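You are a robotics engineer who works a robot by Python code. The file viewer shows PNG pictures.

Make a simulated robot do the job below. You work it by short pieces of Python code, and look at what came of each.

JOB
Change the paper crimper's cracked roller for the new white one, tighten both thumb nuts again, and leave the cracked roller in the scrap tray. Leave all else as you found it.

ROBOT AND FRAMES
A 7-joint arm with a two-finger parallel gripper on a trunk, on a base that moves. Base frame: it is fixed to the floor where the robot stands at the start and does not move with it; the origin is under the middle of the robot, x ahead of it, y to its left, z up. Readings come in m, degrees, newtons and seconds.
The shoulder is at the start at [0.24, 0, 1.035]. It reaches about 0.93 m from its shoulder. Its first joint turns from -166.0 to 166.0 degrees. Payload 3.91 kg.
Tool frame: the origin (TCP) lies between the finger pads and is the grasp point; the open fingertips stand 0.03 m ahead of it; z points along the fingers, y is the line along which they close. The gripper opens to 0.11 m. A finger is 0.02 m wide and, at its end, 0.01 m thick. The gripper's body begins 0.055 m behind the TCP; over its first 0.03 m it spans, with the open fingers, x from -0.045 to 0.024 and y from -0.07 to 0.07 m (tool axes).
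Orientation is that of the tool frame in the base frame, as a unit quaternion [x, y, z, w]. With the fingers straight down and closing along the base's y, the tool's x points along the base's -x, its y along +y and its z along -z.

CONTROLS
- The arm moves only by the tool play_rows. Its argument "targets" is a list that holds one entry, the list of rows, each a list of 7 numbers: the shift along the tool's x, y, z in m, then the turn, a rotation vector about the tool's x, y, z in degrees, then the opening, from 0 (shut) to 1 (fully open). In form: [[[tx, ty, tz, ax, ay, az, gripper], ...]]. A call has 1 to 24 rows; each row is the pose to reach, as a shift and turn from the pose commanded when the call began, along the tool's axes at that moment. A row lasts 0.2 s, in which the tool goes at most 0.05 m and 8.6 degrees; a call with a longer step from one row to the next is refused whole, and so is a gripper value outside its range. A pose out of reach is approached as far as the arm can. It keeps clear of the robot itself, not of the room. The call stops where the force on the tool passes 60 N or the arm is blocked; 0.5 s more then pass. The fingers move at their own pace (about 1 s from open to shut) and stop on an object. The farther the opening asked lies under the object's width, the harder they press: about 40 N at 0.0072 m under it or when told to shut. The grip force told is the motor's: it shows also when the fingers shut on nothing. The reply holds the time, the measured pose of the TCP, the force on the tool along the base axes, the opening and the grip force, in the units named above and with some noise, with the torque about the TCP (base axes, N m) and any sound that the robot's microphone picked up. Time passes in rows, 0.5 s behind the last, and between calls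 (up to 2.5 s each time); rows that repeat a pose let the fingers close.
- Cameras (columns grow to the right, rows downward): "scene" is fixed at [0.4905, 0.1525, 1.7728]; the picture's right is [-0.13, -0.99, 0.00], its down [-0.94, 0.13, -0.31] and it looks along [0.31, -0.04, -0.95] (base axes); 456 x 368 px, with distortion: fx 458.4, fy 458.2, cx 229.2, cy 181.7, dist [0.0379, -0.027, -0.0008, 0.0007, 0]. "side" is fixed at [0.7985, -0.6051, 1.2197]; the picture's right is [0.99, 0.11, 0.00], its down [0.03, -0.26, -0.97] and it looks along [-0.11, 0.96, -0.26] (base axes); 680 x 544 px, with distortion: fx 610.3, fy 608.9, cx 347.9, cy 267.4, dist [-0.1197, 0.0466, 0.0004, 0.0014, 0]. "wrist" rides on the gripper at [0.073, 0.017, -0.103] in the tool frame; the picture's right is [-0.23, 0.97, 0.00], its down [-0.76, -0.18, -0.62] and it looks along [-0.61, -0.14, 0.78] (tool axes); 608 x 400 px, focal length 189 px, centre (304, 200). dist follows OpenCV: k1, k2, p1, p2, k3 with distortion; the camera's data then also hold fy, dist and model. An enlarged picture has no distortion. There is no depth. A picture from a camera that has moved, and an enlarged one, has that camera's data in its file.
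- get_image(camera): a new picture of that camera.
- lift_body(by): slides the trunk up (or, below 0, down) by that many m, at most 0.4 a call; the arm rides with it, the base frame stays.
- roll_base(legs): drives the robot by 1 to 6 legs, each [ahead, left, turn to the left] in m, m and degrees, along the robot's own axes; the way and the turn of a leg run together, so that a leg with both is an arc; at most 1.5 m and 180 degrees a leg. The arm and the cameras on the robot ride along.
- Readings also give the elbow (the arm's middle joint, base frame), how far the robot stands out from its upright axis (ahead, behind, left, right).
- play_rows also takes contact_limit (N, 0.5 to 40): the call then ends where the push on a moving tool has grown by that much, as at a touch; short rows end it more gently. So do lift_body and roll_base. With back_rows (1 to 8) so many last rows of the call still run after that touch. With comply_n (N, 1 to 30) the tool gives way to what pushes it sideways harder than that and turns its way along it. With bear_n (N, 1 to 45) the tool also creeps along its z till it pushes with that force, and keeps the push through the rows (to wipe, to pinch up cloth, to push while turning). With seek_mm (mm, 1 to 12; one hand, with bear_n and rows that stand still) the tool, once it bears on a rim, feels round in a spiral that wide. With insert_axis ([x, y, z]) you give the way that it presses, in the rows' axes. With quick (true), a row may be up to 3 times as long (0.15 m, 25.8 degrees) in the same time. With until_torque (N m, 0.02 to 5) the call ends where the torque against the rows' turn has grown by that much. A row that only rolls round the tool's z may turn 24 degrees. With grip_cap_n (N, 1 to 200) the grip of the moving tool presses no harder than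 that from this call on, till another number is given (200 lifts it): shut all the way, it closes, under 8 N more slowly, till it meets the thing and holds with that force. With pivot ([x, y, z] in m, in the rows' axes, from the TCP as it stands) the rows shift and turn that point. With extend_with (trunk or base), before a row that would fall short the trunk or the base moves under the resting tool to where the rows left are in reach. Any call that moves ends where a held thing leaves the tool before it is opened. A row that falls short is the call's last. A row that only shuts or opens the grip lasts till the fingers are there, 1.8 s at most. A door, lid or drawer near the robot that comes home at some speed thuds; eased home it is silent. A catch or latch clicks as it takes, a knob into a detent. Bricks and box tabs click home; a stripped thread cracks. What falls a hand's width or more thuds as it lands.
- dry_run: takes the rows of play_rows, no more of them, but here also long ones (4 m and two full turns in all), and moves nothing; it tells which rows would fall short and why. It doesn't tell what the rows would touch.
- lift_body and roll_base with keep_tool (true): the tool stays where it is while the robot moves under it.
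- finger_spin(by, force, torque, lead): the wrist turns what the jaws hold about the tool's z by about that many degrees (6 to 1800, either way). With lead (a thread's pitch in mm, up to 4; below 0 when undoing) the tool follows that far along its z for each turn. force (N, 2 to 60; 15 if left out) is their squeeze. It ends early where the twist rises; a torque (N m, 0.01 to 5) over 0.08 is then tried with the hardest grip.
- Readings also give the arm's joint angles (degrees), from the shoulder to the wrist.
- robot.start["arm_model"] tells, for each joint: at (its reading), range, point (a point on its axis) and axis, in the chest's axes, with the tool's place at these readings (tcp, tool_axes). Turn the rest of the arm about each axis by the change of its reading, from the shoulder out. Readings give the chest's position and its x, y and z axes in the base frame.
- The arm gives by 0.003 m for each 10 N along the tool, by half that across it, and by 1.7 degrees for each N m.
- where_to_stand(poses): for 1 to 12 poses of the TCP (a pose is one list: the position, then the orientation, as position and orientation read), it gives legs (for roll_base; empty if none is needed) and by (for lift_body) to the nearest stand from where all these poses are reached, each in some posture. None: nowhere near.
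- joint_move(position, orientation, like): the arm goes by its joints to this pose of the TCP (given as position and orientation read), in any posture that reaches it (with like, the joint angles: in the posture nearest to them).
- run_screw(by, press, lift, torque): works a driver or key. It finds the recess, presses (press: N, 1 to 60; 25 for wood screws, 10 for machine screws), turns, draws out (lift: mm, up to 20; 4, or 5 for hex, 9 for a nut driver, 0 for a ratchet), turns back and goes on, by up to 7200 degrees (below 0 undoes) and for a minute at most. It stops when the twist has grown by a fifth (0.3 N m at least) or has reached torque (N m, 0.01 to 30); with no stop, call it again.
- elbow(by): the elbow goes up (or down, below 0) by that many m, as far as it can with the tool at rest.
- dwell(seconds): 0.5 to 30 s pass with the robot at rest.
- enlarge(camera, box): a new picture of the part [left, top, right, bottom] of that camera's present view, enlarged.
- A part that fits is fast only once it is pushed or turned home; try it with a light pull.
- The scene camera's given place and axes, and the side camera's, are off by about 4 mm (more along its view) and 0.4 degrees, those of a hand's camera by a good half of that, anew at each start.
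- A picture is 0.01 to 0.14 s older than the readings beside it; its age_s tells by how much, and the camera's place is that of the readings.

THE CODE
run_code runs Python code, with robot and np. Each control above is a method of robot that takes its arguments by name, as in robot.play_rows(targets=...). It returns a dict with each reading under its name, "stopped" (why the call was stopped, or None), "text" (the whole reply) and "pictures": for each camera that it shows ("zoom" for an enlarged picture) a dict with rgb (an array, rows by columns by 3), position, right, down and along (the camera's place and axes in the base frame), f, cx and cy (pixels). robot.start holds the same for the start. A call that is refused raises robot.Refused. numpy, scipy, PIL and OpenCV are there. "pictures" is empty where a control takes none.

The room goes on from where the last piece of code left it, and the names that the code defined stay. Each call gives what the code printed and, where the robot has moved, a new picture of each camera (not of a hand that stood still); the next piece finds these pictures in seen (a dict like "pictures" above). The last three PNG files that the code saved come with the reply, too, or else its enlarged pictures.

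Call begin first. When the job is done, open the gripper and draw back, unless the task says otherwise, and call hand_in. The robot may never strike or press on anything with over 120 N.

Request:
begin()

```text
The code runs in /workdir/runs/start0.
clock: 0.0
position: [0.5451, -0.1101, 1.1262]
orientation: [0.0, 1.0, 0.0, 0.0]
force: [0.0, -0.4, -0.1]
wrist_torque: [-0.01, 0.01, 0.0]
gripper_width: 0.1101
grasp_force: 0.0
joint angles: [-44.1, 108.9, 51.3, 116.7, 53.1, 112.5, 93.1]
elbow: [0.499, 0.2116, 1.1753]
trunk travel left (down, up): [-0.55, 0.132]
robot x, y, heading: [-0.0019, -0.0046, 0.2]
stands out: [0.596, 0.34, 0.34, 0.34]
chest position: [0.1404, 0.0007, 1.0353]
chest axes: [[1.0, 0.0, 0.0], [0.0, 1.0, 0.0], [0.0, 0.0, 1.0]]
at 0 s; pictures: scene, wrist, side
```

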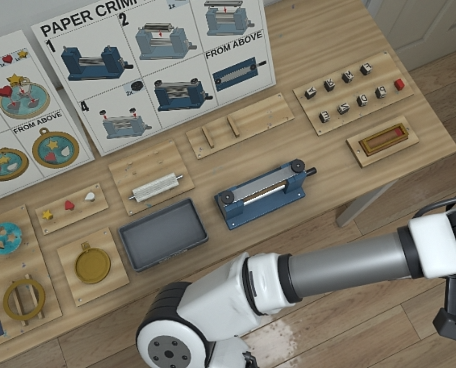

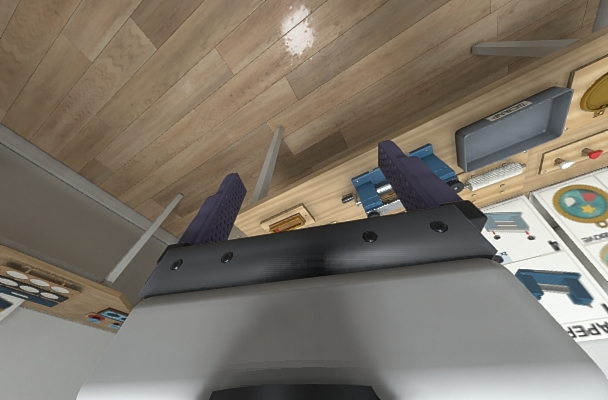

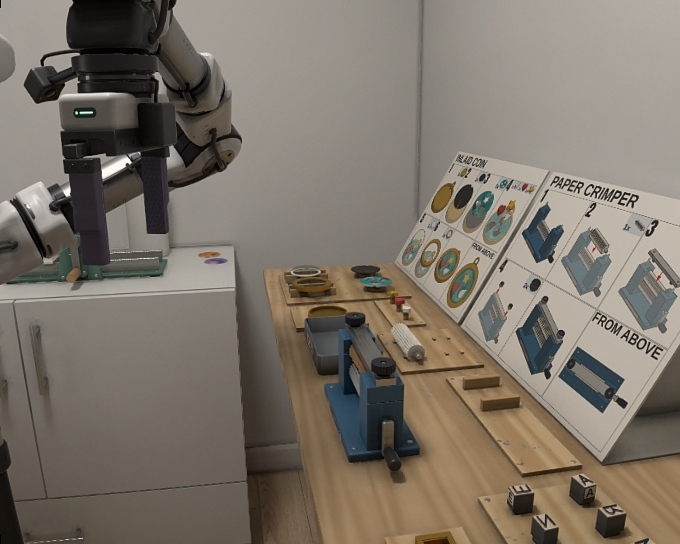

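```python
from PIL import Image
import cv2
def save(p, name, scale=1):
    im = Image.fromarray(np.asarray(p['rgb']).astype(np.uint8))
    if scale!=1: im = im.resize((int(im.width*scale), int(im.height*scale)), Image.LANCZOS)
    im.save(name)
r = robot.enlarge(camera='scene', box=[200,140,330,245]); save(r['pictures']['zoom'],'a.png')
print(r['text']); print({k:(v if k!='rgb' else v.shape) for k,v in r['pictures']['zoom'].items()})
r = robot.enlarge(camera='side', box=[470,160,680,460]); save(r['pictures']['zoom'],'b.png')
r = robot.enlarge(camera='side', box=[290,300,450,480]); save(r['pictures']['zoom'],'c.png')
print(robot.start.keys())
print(robot.start['arm_model'])
```

```text
3.51 times; it has an f, cx and cy of its own
{'position': array([0.4905, 0.1525, 1.7728]), 'right': array([-0.1339, -0.991 ,  0.    ]), 'down': array([-0.9427,  0.1274, -0.3084]), 'along': array([ 0.3056, -0.0413, -0.9513]), 'f': 1610.6, 'cx': 102.4, 'cy': 148.3, 'age_s': 0.037, 'rgb': (373, 456, 3)}
dict_keys(['stopped', 'text', 'clock', 'position', 'orientation', 'force', 'wrist_torque', 'gripper_width', 'grasp_force', 'joint angles', 'elbow', 'trunk travel left (down, up)', 'robot x, y, heading', 'stands out', 'chest position', 'chest axes', 'pictures', 'arm_model'])
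{'at': [-44.09, 108.91, 51.29, 116.74, 53.08, 112.48, 93.11], 'range': [[-164.0, 164.0], [-66.0, 124.0], [-147.0, 147.0], [2.0, 147.0], [-164.0, 164.0], [-115.0, 115.0], [-172.0, 172.0]], 'point': [[0.1, 0.0, 0.1], [0.1, 0.0, 0.0], [0.1734, 0.0711, 0.035], [0.3586, 0.2122, 0.1375], [0.392, 0.1155, 0.2012], [0.404, -0.1104, 0.2948], [0.4041, -0.1104, 0.2248]], 'axis': [[0.0, 0.0, -1.0], [0.6957, -0.7183, 0.0], [0.6795, 0.6582, 0.3241], [0.6167, -0.2732, -0.7382], [0.0491, -0.9227, 0.3825], [0.9986, 0.0535, 0.0008], [0.0008, -0.0001, -1.0]], 'slides': [False, False, False, False, False, False, False], 'tcp': [0.4042, -0.1104, 0.0898], 'tool_axes': [[-1.0, 0.0007, -0.0008], [0.0007, 1.0, -0.0001], [0.0008, -0.0001, -1.0]]}
at 0 s; pictures: a.png, b.png, c.png
```

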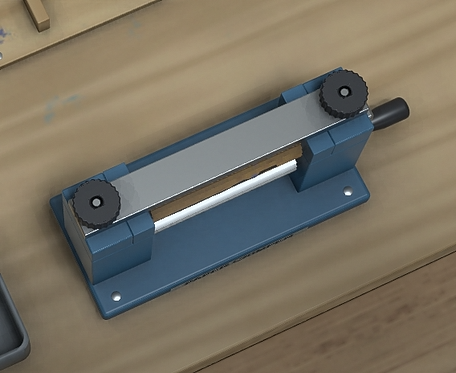

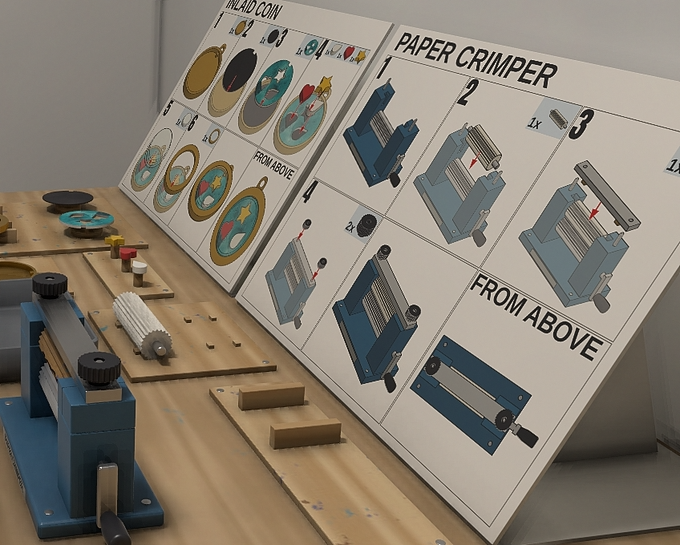

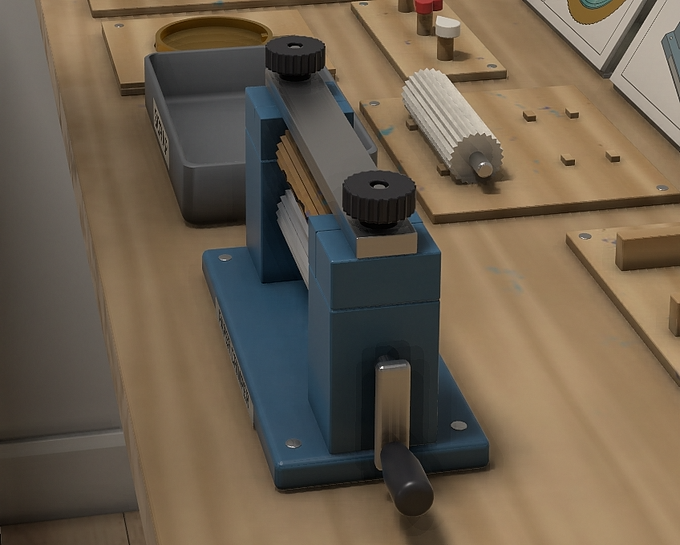

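```python
r = robot.enlarge(camera='scene', box=[30,0,280,160]); save(r['pictures']['zoom'],'a.png',2)
r = robot.enlarge(camera='scene', box=[100,130,220,280]); save(r['pictures']['zoom'],'b.png',2)
r = robot.enlarge(camera='scene', box=[180,80,310,170]); save(r['pictures']['zoom'],'c.png',2)
```

```text
at 0 s; pictures: a.png, b.png, c.png
```

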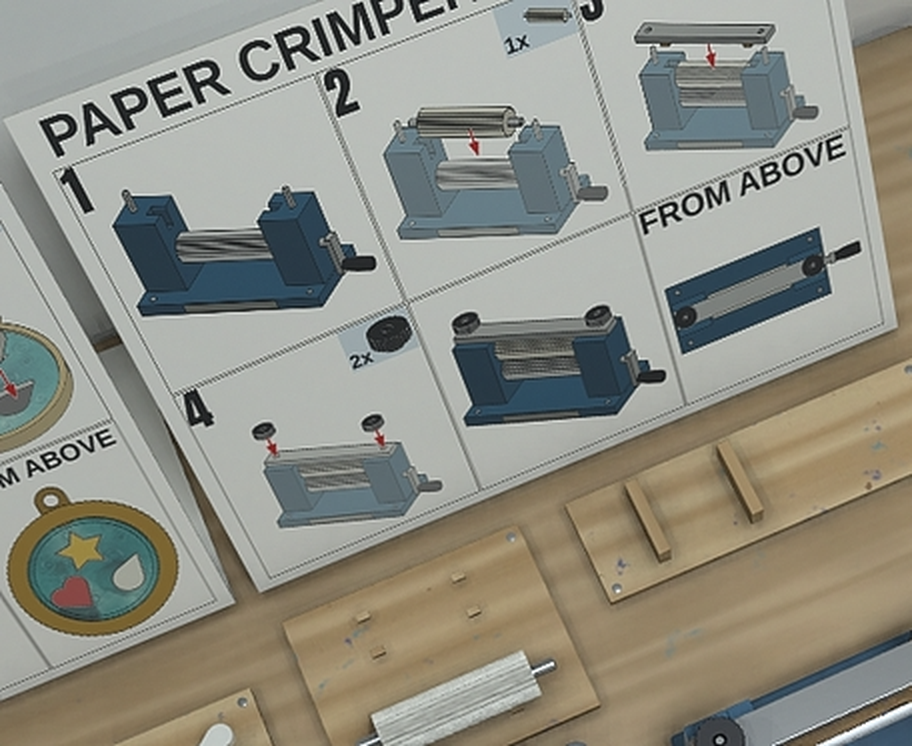

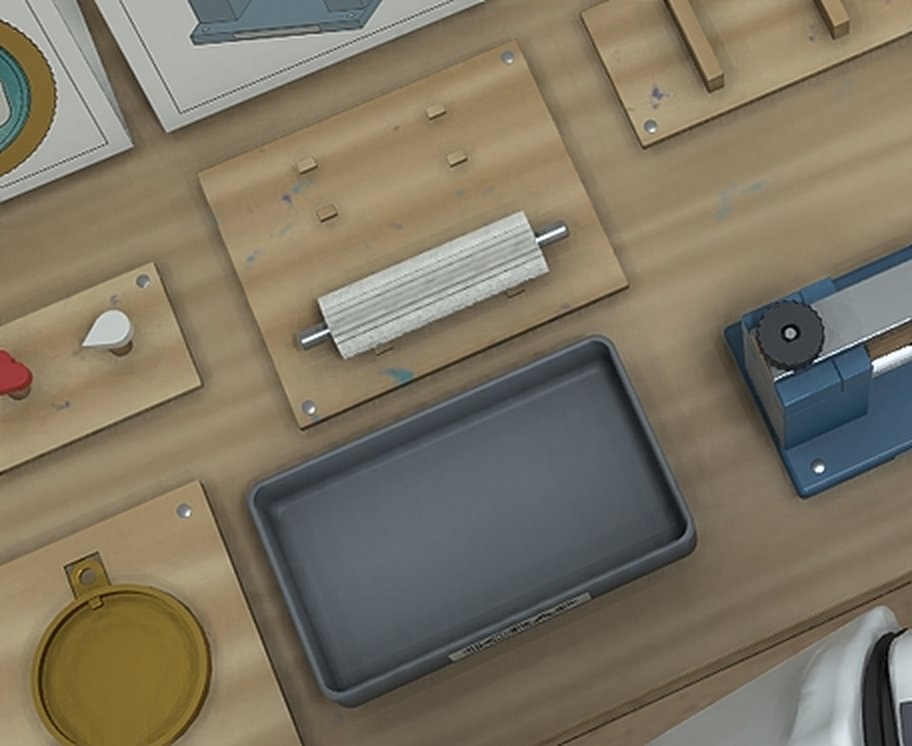

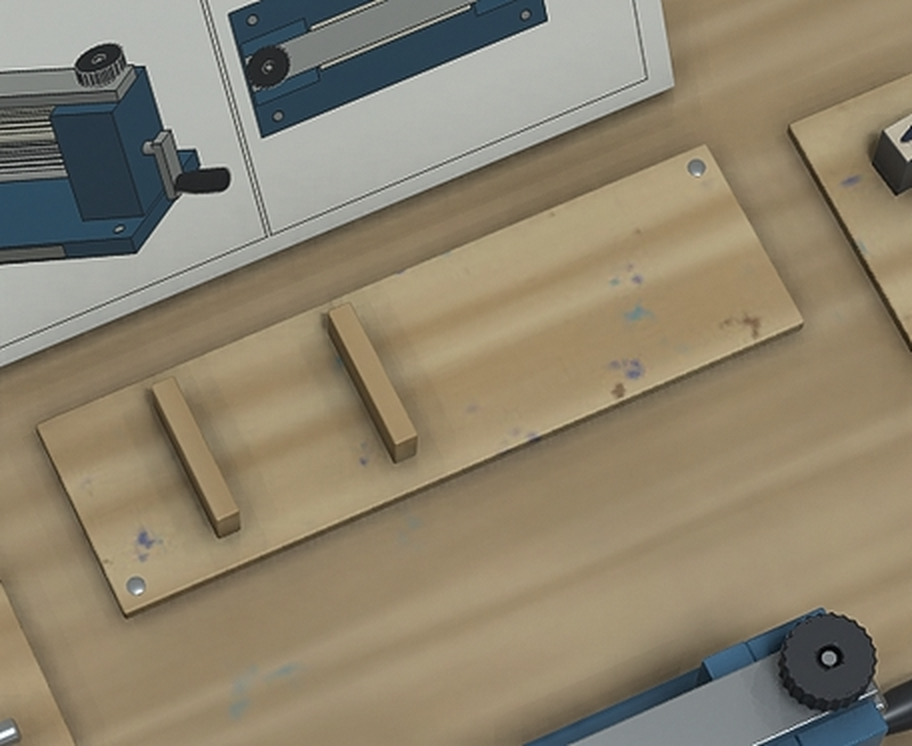

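```python
r = robot.enlarge(camera='side', box=[550,200,680,340]); save(r['pictures']['zoom'],'a.png',1.5)
r = robot.enlarge(camera='side', box=[470,260,570,380]); save(r['pictures']['zoom'],'b.png',1.5)
r = robot.enlarge(camera='side', box=[510,185,620,305]); save(r['pictures']['zoom'],'c.png',1.5)
```

```text
at 0 s; pictures: a.png, b.png, c.png
```

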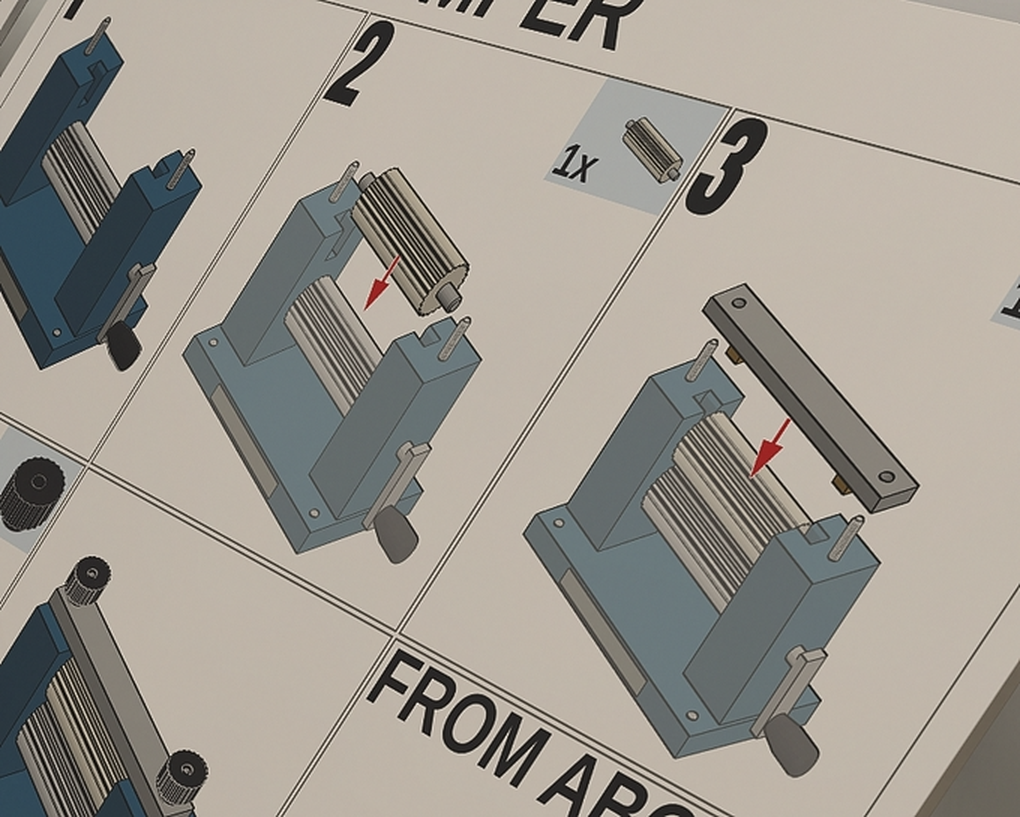

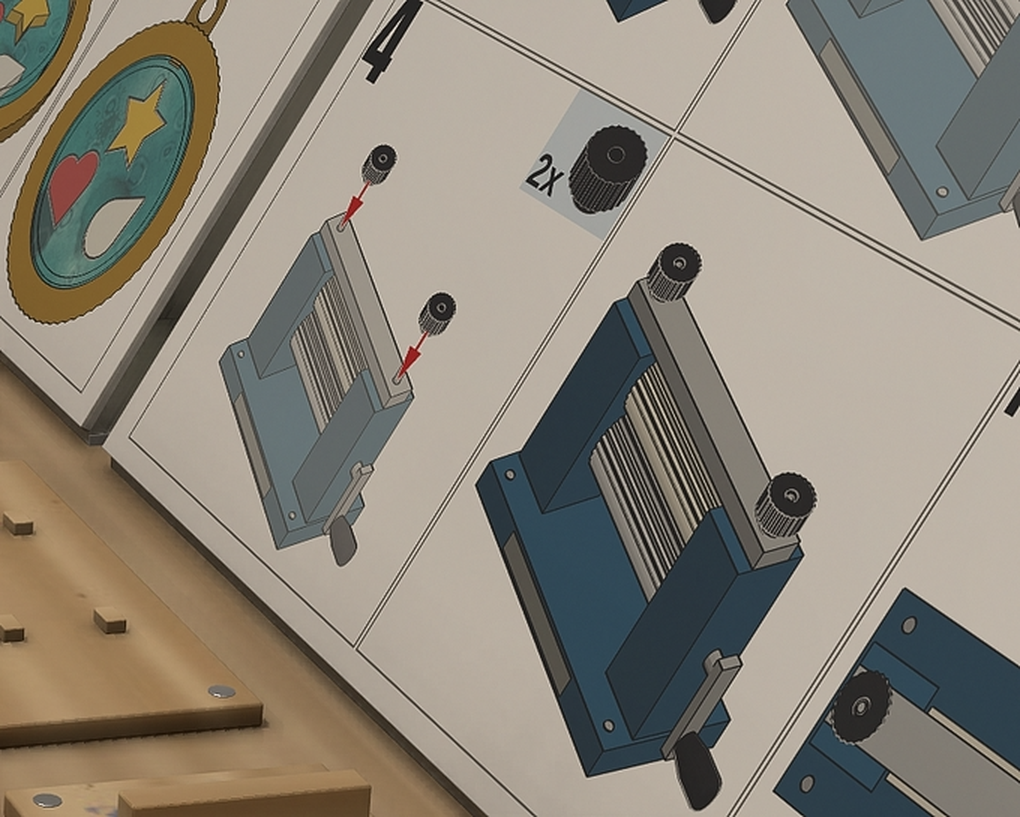

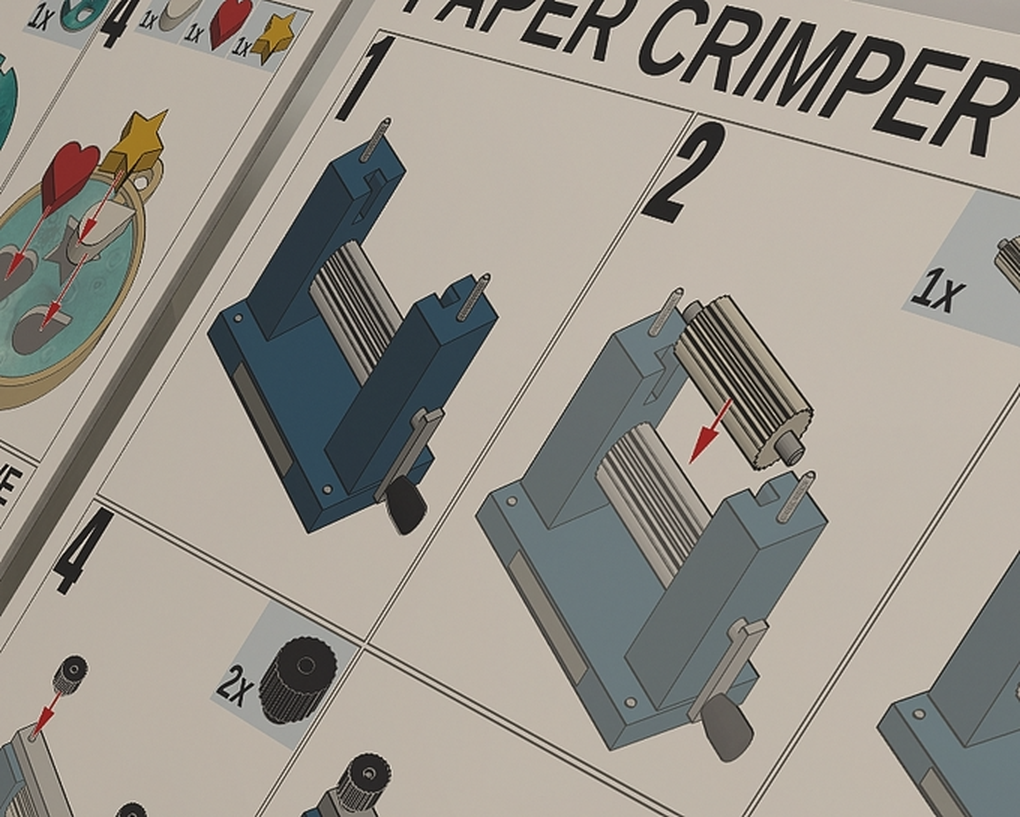

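```python
from scipy.spatial.transform import Rotation as Rot
np.set_printoptions(precision=4, suppress=True, linewidth=150)
def ray(p,u,v):
    if p.get('dist') is not None and np.any(np.array(p['dist'])!=0):
        K=np.array([[p['f'],0,p['cx']],[0,p.get('fy',p['f']),p['cy']],[0,0,1.]])
        x,y=cv2.undistortPoints(np.array([[[u,v]]],float),K,np.array(p['dist'],float))[0,0]
    else:
        x=(u-p['cx'])/p['f']; y=(v-p['cy'])/p.get('fy',p['f'])
    d=np.array(p['along'])+x*np.array(p['right'])+y*np.array(p['down'])
    return np.array(p['position'],float), d/np.linalg.norm(d)
def proj(p,X):
    d=np.array(X,float)-np.array(p['position'])
    z=d@np.array(p['along']); x=d@np.array(p['right'])/z; y=d@np.array(p['down'])/z
    if p.get('dist') is not None:
        k1,k2,p1,p2,k3=p['dist']; r2=x*x+y*y; c=1+k1*r2+k2*r2*r2+k3*r2**3
        x,y=x*c+2*p1*x*y+p2*(r2+2*x*x), y*c+p1*(r2+2*y*y)+2*p2*x*y
    return np.array([p['cx']+p['f']*x, p['cy']+p.get('fy',p['f'])*y])
def tri(obs):
    A=np.zeros((3,3)); b=np.zeros(3); rs=[]
    for p,u,v in obs:
        o,d=ray(p,u,v); M=np.eye(3)-np.outer(d,d); A+=M; b+=M@o; rs.append((o,M))
    X=np.linalg.solve(A,b)
    return X,[round(float(np.linalg.norm(M@(X-o))),4) for o,M in rs]
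def onz(p,u,v,z):
    o,d=ray(p,u,v); return o+d*(z-o[2])/d[2]
def zoom(cam,box,name=None,scale=1):
    p=robot.enlarge(camera=cam,box=[int(b) for b in box])['pictures']['zoom']
    if name: save(p,name,scale)
    return p
S1=zoom('scene',[200,140,330,245],'a.png',2)
D1=zoom('side',[290,300,450,480],'b.png')
print({k:(v if k!='rgb' else v.shape) for k,v in D1.items()})
print({k:(v if k!='rgb' else v.shape) for k,v in robot.start['pictures']['side'].items()})
print({k:(v if k!='rgb' else v.shape) for k,v in robot.start['pictures']['wrist'].items()})
print('nutL',tri([(S1,96,202),(D1,295,45)]))
print('nutR',tri([(S1,344,92),(D1,379,185)]))
print('screw FL',tri([(S1,116,296),(D1,225,257)]))
print('screw FR',tri([(S1,348,191),(D1,293,443)]))
```

```text
{'position': array([ 0.7985, -0.6051,  1.2197]), 'right': array([0.9938, 0.1116, 0.    ]), 'down': array([ 0.0289, -0.2577, -0.9658]), 'along': array([-0.1078,  0.9598, -0.2593]), 'f': 1809.4, 'cx': 273.5, 'cy': -97.0, 'age_s': 0.021, 'rgb': (545, 680, 3)}
{'position': array([ 0.7985, -0.6051,  1.2197]), 'right': array([0.9938, 0.1116, 0.    ]), 'down': array([ 0.0289, -0.2577, -0.9658]), 'along': array([-0.1078,  0.9598, -0.2593]), 'f': 610.3, 'cx': 347.9, 'cy': 267.4, 'fy': 608.9, 'dist': array([-0.1197,  0.0466,  0.0004,  0.0014,  0.    ]), 'model': 'radial', 'age_s': 0.021, 'rgb': (544, 680, 3)}
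{'position': array([ 0.4724, -0.0931,  1.2271]), 'right': array([0.2281, 0.9737, 0.0008]), 'down': array([ 0.761 , -0.1788,  0.6236]), 'along': array([ 0.6073, -0.1416, -0.7818]), 'f': 189.1, 'cx': 304.0, 'cy': 200.0, 'age_s': 0.036, 'rgb': (400, 608, 3)}
nutL (array([0.7244, 0.1247, 0.9593]), [0.0015, 0.0015])
nutR (array([ 0.768 , -0.0157,  0.9583]), [0.0017, 0.0017])
screw FL (array([0.6945, 0.1175, 0.8619]), [0.0013, 0.0013])
screw FR (array([ 0.7392, -0.0269,  0.8611]), [0.0015, 0.0015])
at 0 s; pictures: a.png, b.png
```

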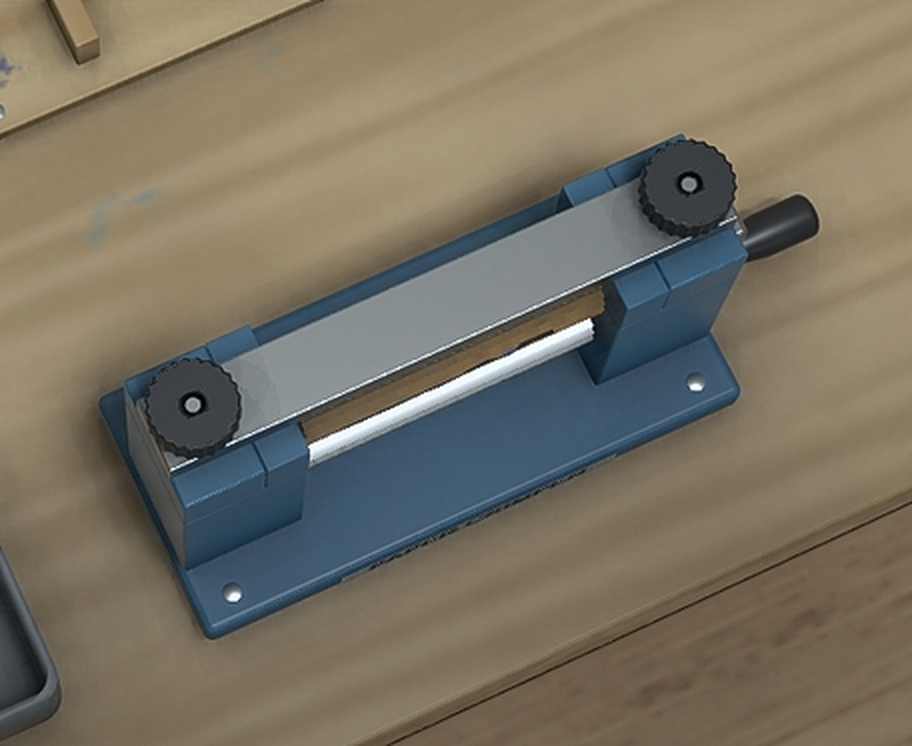

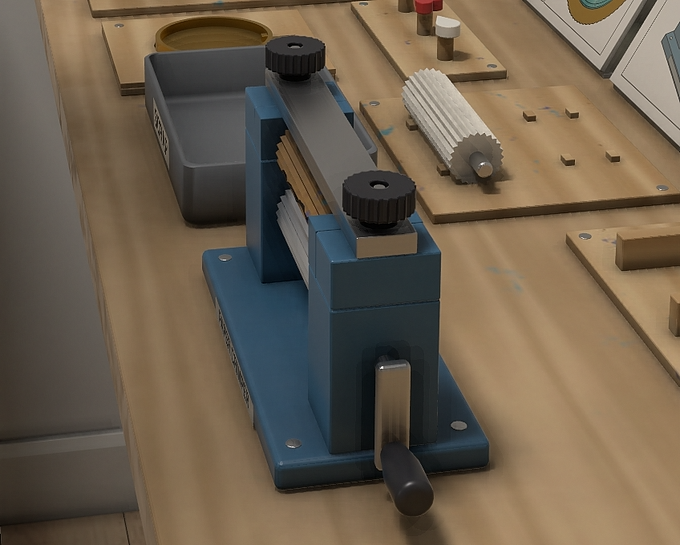

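```python
S2=zoom('scene',[100,130,220,280],'a.png',2)
D2=zoom('side',[300,290,500,400],'b.png',1.5)
D3=zoom('side',[430,350,610,494],'c.png',1.5)
S3=zoom('scene',[180,80,310,170])
```

```text
at 0 s; pictures: a.png, b.png, c.png
```

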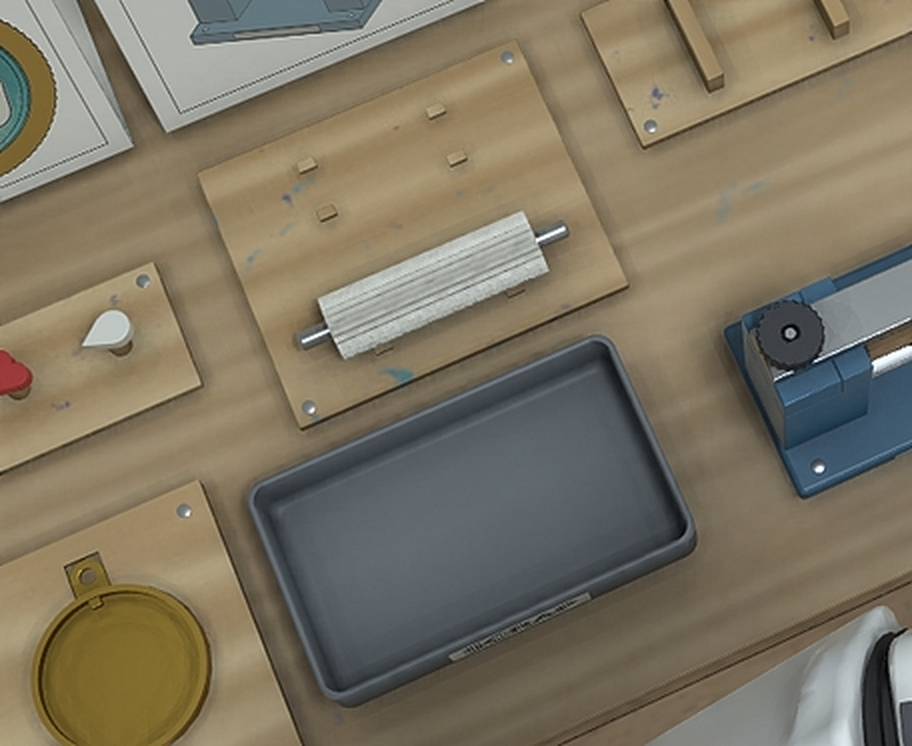

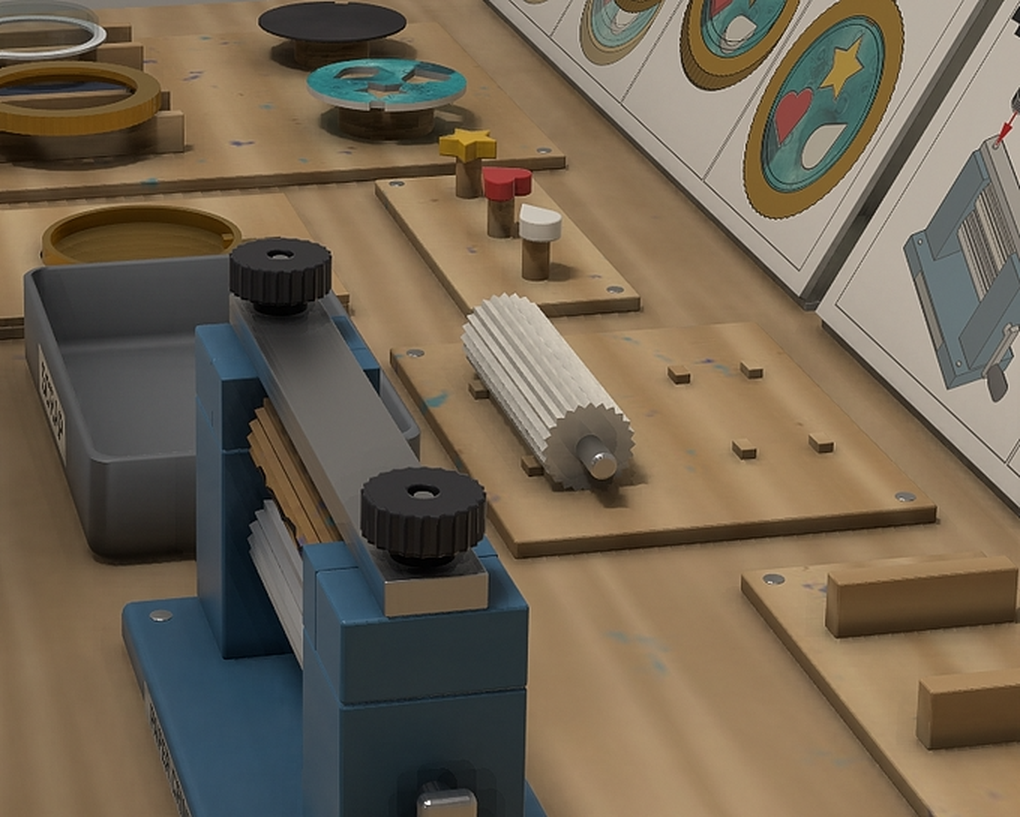

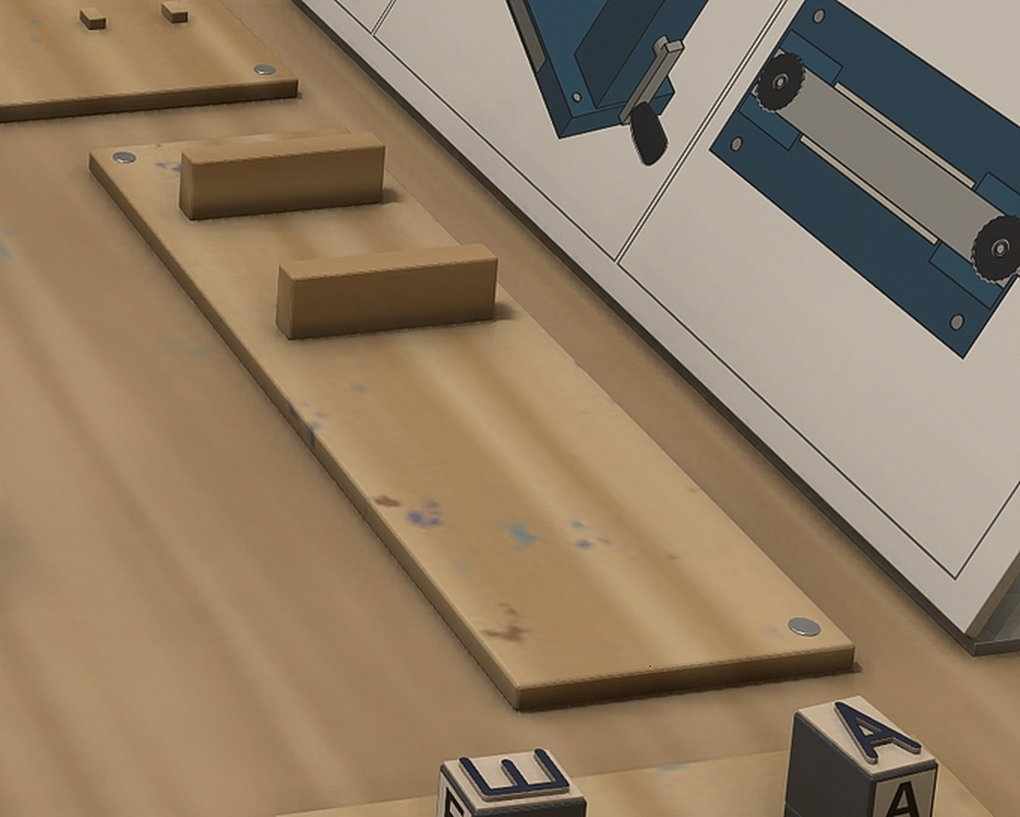

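```python
def T2(a,pa,sa,b,pb,sb): return tri([(a,pa[0]/sa,pa[1]/sa),(b,pb[0]/sb,pb[1]/sb)])
print('roller R axle end',T2(S2,(567,231),2,D2,(602,465),1.5))
print('roller board screw far R',T2(S2,(507,57),2,D2,(905,496),1.5))
print('roller board screw near L',T2(S2,(309,408),2,D2,(415,353),1.5))
print('rest screw near L',T2(S3,(136,585),2,D3,(124,157),1.5))
print('rest screw far R',T2(S3,(697,167),2,D3,(804,626),1.5))
print('rail1 top near R',T2(S3,(239,513),2,D3,(194,166),1.5))
print('rail1 top far R',T2(S3,(176,378),2,D3,(385,147),1.5))
print('rail2 top near R',T2(S3,(417,436),2,D3,(292,280),1.5))
print('rail2 top far R',T2(S3,(351,303),2,D3,(497,259),1.5))
print('tray near R top',T2(S2,(692,535),2,D2,(92,458),1.5))
print('tray near L top',T2(S2,(335,697),2,D2,(28,270),1.5))
for uv in [(252,493),(606,338),(692,535),(335,697)]: print('tray',onz(S2,uv[0]/2,uv[1]/2,0.882))
for uv in [(298,342),(567,231),(317,299),(523,212),(342,358),(549,271)]: print('roller',onz(S2,uv[0]/2,uv[1]/2,0.869))
st=robot.start['pictures']
print('sheet top left',tri([(st['scene'],33,29),(st['side'],551,172)]))
print('sheet bottom right',tri([(st['scene'],276,85),(st['side'],602,464)]))
def Rz_tool(yaw):
    # tool pointing down; yaw = direction (deg, from +X ccw) of the tool's x axis
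    c,s=np.cos(np.radians(yaw)),np.sin(np.radians(yaw))
    x=np.array([c,s,0]); z=np.array([0,0,-1.]); return np.stack([x,np.cross(z,x),z],1)
last=robot.start
def pose(r=None):
    r=r or last
    return np.array(r['position'],float), Rot.from_quat(r['orientation']).as_matrix()
def row(p0,R0,p,R,g):
    return list(R0.T@(np.array(p)-p0))+list(Rot.from_matrix(R0.T@R).as_rotvec(degrees=True))+[float(g)]
YAW=-72.75
p0,R0=pose()
rows=[row(p0,R0,[0.70,0.0,1.12],Rz_tool(YAW),1),row(p0,R0,[0.768,-0.0157,0.97],Rz_tool(YAW),1),row(p0,R0,[0.7244,0.1247,0.97],Rz_tool(YAW),1),row(p0,R0,[0.78,0.3,0.89],Rz_tool(YAW),1),row(p0,R0,[0.9,0.05,0.89],Rz_tool(YAW),1)]
print(robot.dry_run(targets=[rows])['text'])
```

```text
roller R axle end (array([0.8071, 0.2082, 0.8698]), [0.0021, 0.0021])
roller board screw far R (array([0.8942, 0.2265, 0.8567]), [0.0016, 0.0016])
roller board screw near L (array([0.7483, 0.3228, 0.8568]), [0.0015, 0.0015])
rest screw near L (array([0.8539, 0.1682, 0.8562]), [0.0016, 0.0016])
rest screw far R (array([ 0.9725, -0.0256,  0.8558]), [0.002, 0.002])
rail1 top near R (array([0.8678, 0.1345, 0.8704]), [0.0021, 0.0021])
rail1 top far R (array([0.9145, 0.148 , 0.8714]), [0.0022, 0.0022])
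rail2 top near R (array([0.8854, 0.0775, 0.8707]), [0.0019, 0.0019])
rail2 top far R (array([0.9323, 0.0914, 0.8713]), [0.002, 0.002])
tray near R top (array([0.6686, 0.1714, 0.8816]), [0.0008, 0.0008])
tray near L top (array([0.6242, 0.3158, 0.8827]), [0.0011, 0.0011])
tray [0.7079 0.3426 0.882 ]
tray [0.7528 0.1961 0.882 ]
tray [0.6677 0.1712 0.882 ]
tray [0.6232 0.3157 0.882 ]
roller [0.7719 0.3228 0.869 ]
roller [0.8051 0.2079 0.869 ]
roller [0.7894 0.3137 0.869 ]
roller [0.8159 0.2254 0.869 ]
roller [0.7626 0.3053 0.869 ]
roller [0.7886 0.2172 0.869 ]
sheet top left (array([1.0155, 0.4142, 1.1146]), [0.0024, 0.0024])
sheet bottom right (array([ 1.003 , -0.0233,  0.852 ]), [0.0027, 0.0027])
every row is in reach
at 0 s; pictures: scene, wrist, side
```

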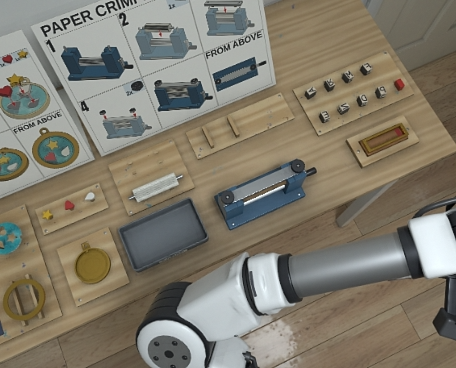

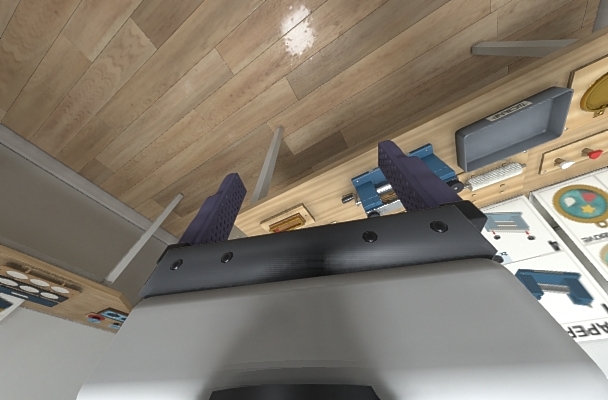

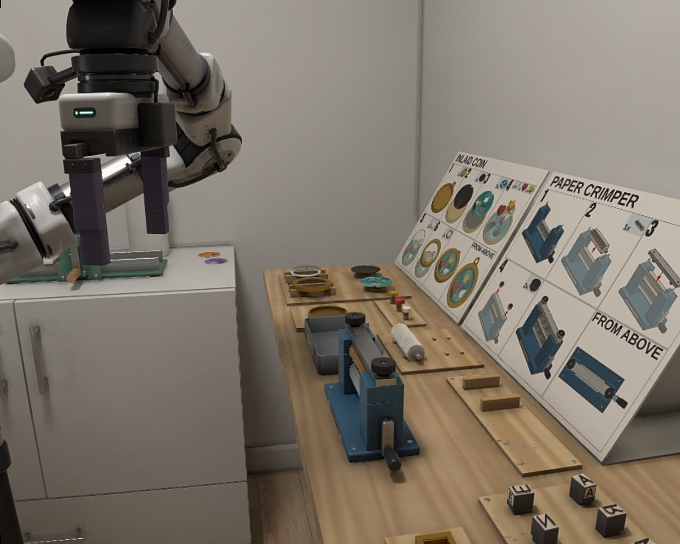

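```python
from scipy.spatial.transform import Slerp
G=[1.0]
def brief(r):
    R=Rot.from_quat(r['orientation']).as_matrix()
    print('t',r.get('clock'),'pos',np.array(r['position']),'yaw %.2f'%np.degrees(np.arctan2(R[1,0],R[0,0])),'z',R[:,2],'F',r['force'],'T',r['wrist_torque'],'w',r['gripper_width'],'gf',r['grasp_force'],'stop',r['stopped'], ('sound: '+str(r['sound'])) if r.get('sound') else '')
def play(rows,quiet=False,**kw):
    global last
    last=robot.play_rows(targets=[rows],**kw)
    if not quiet: brief(last)
    return last
def move(p=None,R=None,g=None,step=0.03,astep=7.0,hold=0,quiet=False,**kw):
    if g is not None: G[0]=g
    while True:
        p0,R0=pose()
        pt=p0 if p is None else np.array(p,float); Rt=R0 if R is None else R
        rv=Rot.from_matrix(R0.T@Rt).as_rotvec(degrees=True); d=R0.T@(pt-p0)
        n=max(1,int(np.ceil(max(np.linalg.norm(d)/step,np.linalg.norm(rv)/astep))))
        m=min(n,24-hold)
        rows=[list(d*(i+1)/n)+list(rv*(i+1)/n)+[G[0]] for i in range(m)]
        if m==n: rows+= [rows[-1]]*hold
        r=play(rows,quiet=quiet or m<n,**kw)
        if r['stopped']:
            print('STOPPED',r['stopped']); return r
        if m==n: return r
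r=move([0.70,0.0,1.12],Rz_tool(YAW),1.0)
print(r['text'])
r=move([0.746,0.054,1.04],Rz_tool(YAW))
print(r['text'])
```

```text
t 3.7 pos [ 0.702  -0.0004  1.1184] yaw -72.85 z [ 0. -0. -1.] F [0.6, 0.5, 0.4] T [0.01, -0.02, -0.02] w 0.1101 gf 0.0 stop None 
clock: 3.7
position: [0.702, -0.0004, 1.1184]
orientation: [0.805, -0.594, 0.0, 0.0]
force: [0.6, 0.5, 0.4]
wrist_torque: [0.01, -0.02, -0.02]
gripper_width: 0.1101
grasp_force: 0.0
joint angles: [-55.0, 119.4, 72.1, 93.6, 58.5, 103.7, 25.6]
elbow: [0.4458, 0.233, 1.2199]
joints allow a turn about the tool's z of: [150.0, -200.0]
trunk travel left (down, up): [-0.55, 0.132]
robot x, y, heading: [-0.0019, -0.0046, 0.2]
stands out: [0.771, 0.34, 0.34, 0.34]
chest position: [0.1403, 0.0007, 1.0353]
chest axes: [[1.0, 0.0, 0.0001], [0.0, 1.0, 0.0], [-0.0001, 0.0, 1.0]]
t 5.1 pos [0.7435 0.054  1.0411] yaw -73.01 z [-0.0012 -0.0016 -1.    ] F [0.4, 0.1, 0.4] T [0.02, -0.03, 0.0] w 0.1101 gf 0.1 stop None 
clock: 5.1
position: [0.7435, 0.054, 1.0411]
orientation: [0.804, -0.595, 0.0, 0.001]
force: [0.4, 0.1, 0.4]
wrist_torque: [0.02, -0.03, 0.0]
gripper_width: 0.1101
grasp_force: 0.1
joint angles: [-56.4, 112.1, 79.3, 92.6, 67.2, 98.9, 32.9]
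elbow: [0.4525, 0.2567, 1.1748]
joints allow a turn about the tool's z of: [140.0, -210.0]
trunk travel left (down, up): [-0.55, 0.132]
robot x, y, heading: [-0.0019, -0.0046, 0.2]
stands out: [0.814, 0.34, 0.34, 0.34]
chest position: [0.1403, 0.0006, 1.0353]
chest axes: [[1.0, 0.0, 0.0001], [0.0, 1.0, 0.0001], [-0.0001, -0.0001, 1.0]]
at 5 s; pictures: scene, wrist, side
```

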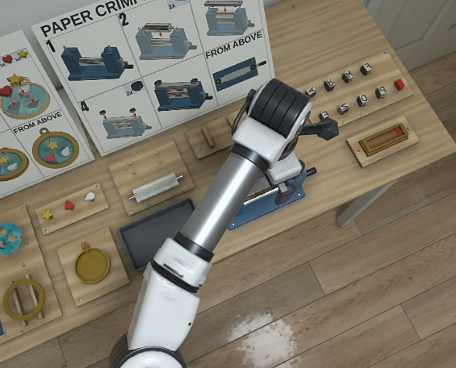

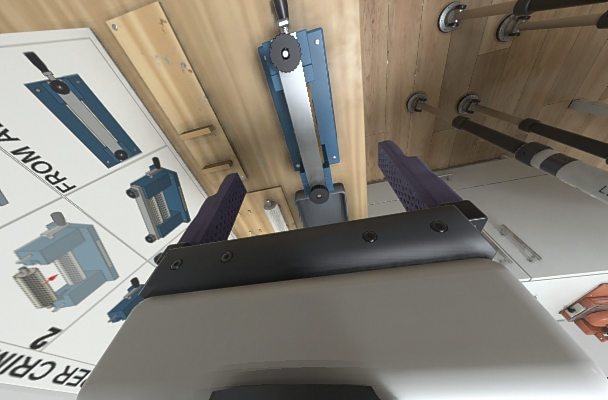

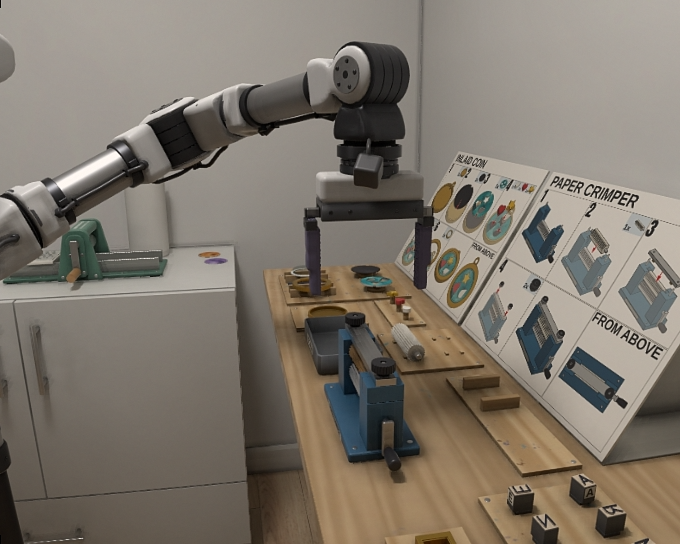

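```python
last=robot.dwell(seconds=1.0); brief(last)
def zoomat(cam,X,half,name=None,scale=1,ref=None):
    p=ref or robot.get_image(camera=cam)['pictures'][cam]
    u,v=proj(p,X); H,W=p['rgb'].shape[:2]
    hw=half*W/H
    u=min(max(u,hw),W-hw); v=min(max(v,half),H-half)
    return zoom(cam,[round(u-hw),round(v-half),round(u+hw),round(v+half)],name,scale)
NL=np.array([0.7244,0.1247,0.9593]); NR=np.array([0.768,-0.0157,0.9583])
W1=zoomat('wrist',NR,40,'a.png',1.5); W2=zoomat('wrist',NL,34,'b.png',1.5)
W3=zoom('wrist',[150,0,450,220],'c.png',2)
print({k:(v if k!='rgb' else v.shape) for k,v in W1.items()})
print(proj(W1,NR)*1.5,proj(W2,NL)*1.5)
```

```text
t 6.1 pos [0.7434 0.0539 1.0413] yaw -73.01 z [ 0. -0. -1.] F [0.9, 0.2, -0.7] T [0.0, -0.01, 0.01] w 0.1101 gf 0.1 stop None 
{'position': array([ 0.7491, -0.0214,  1.1432]), 'right': array([-0.9977, -0.0673, -0.002 ]), 'down': array([-0.0537,  0.779 ,  0.6247]), 'along': array([-0.0405,  0.6234, -0.7808]), 'f': 942.4, 'cx': 423.6, 'cy': 917.6, 'age_s': 0.017, 'rgb': (400, 608, 3)}
[454.1313 299.7423] [457.5013 301.801 ]
at 6 s; pictures: scene, wrist, side, a.png, b.png, c.png
```

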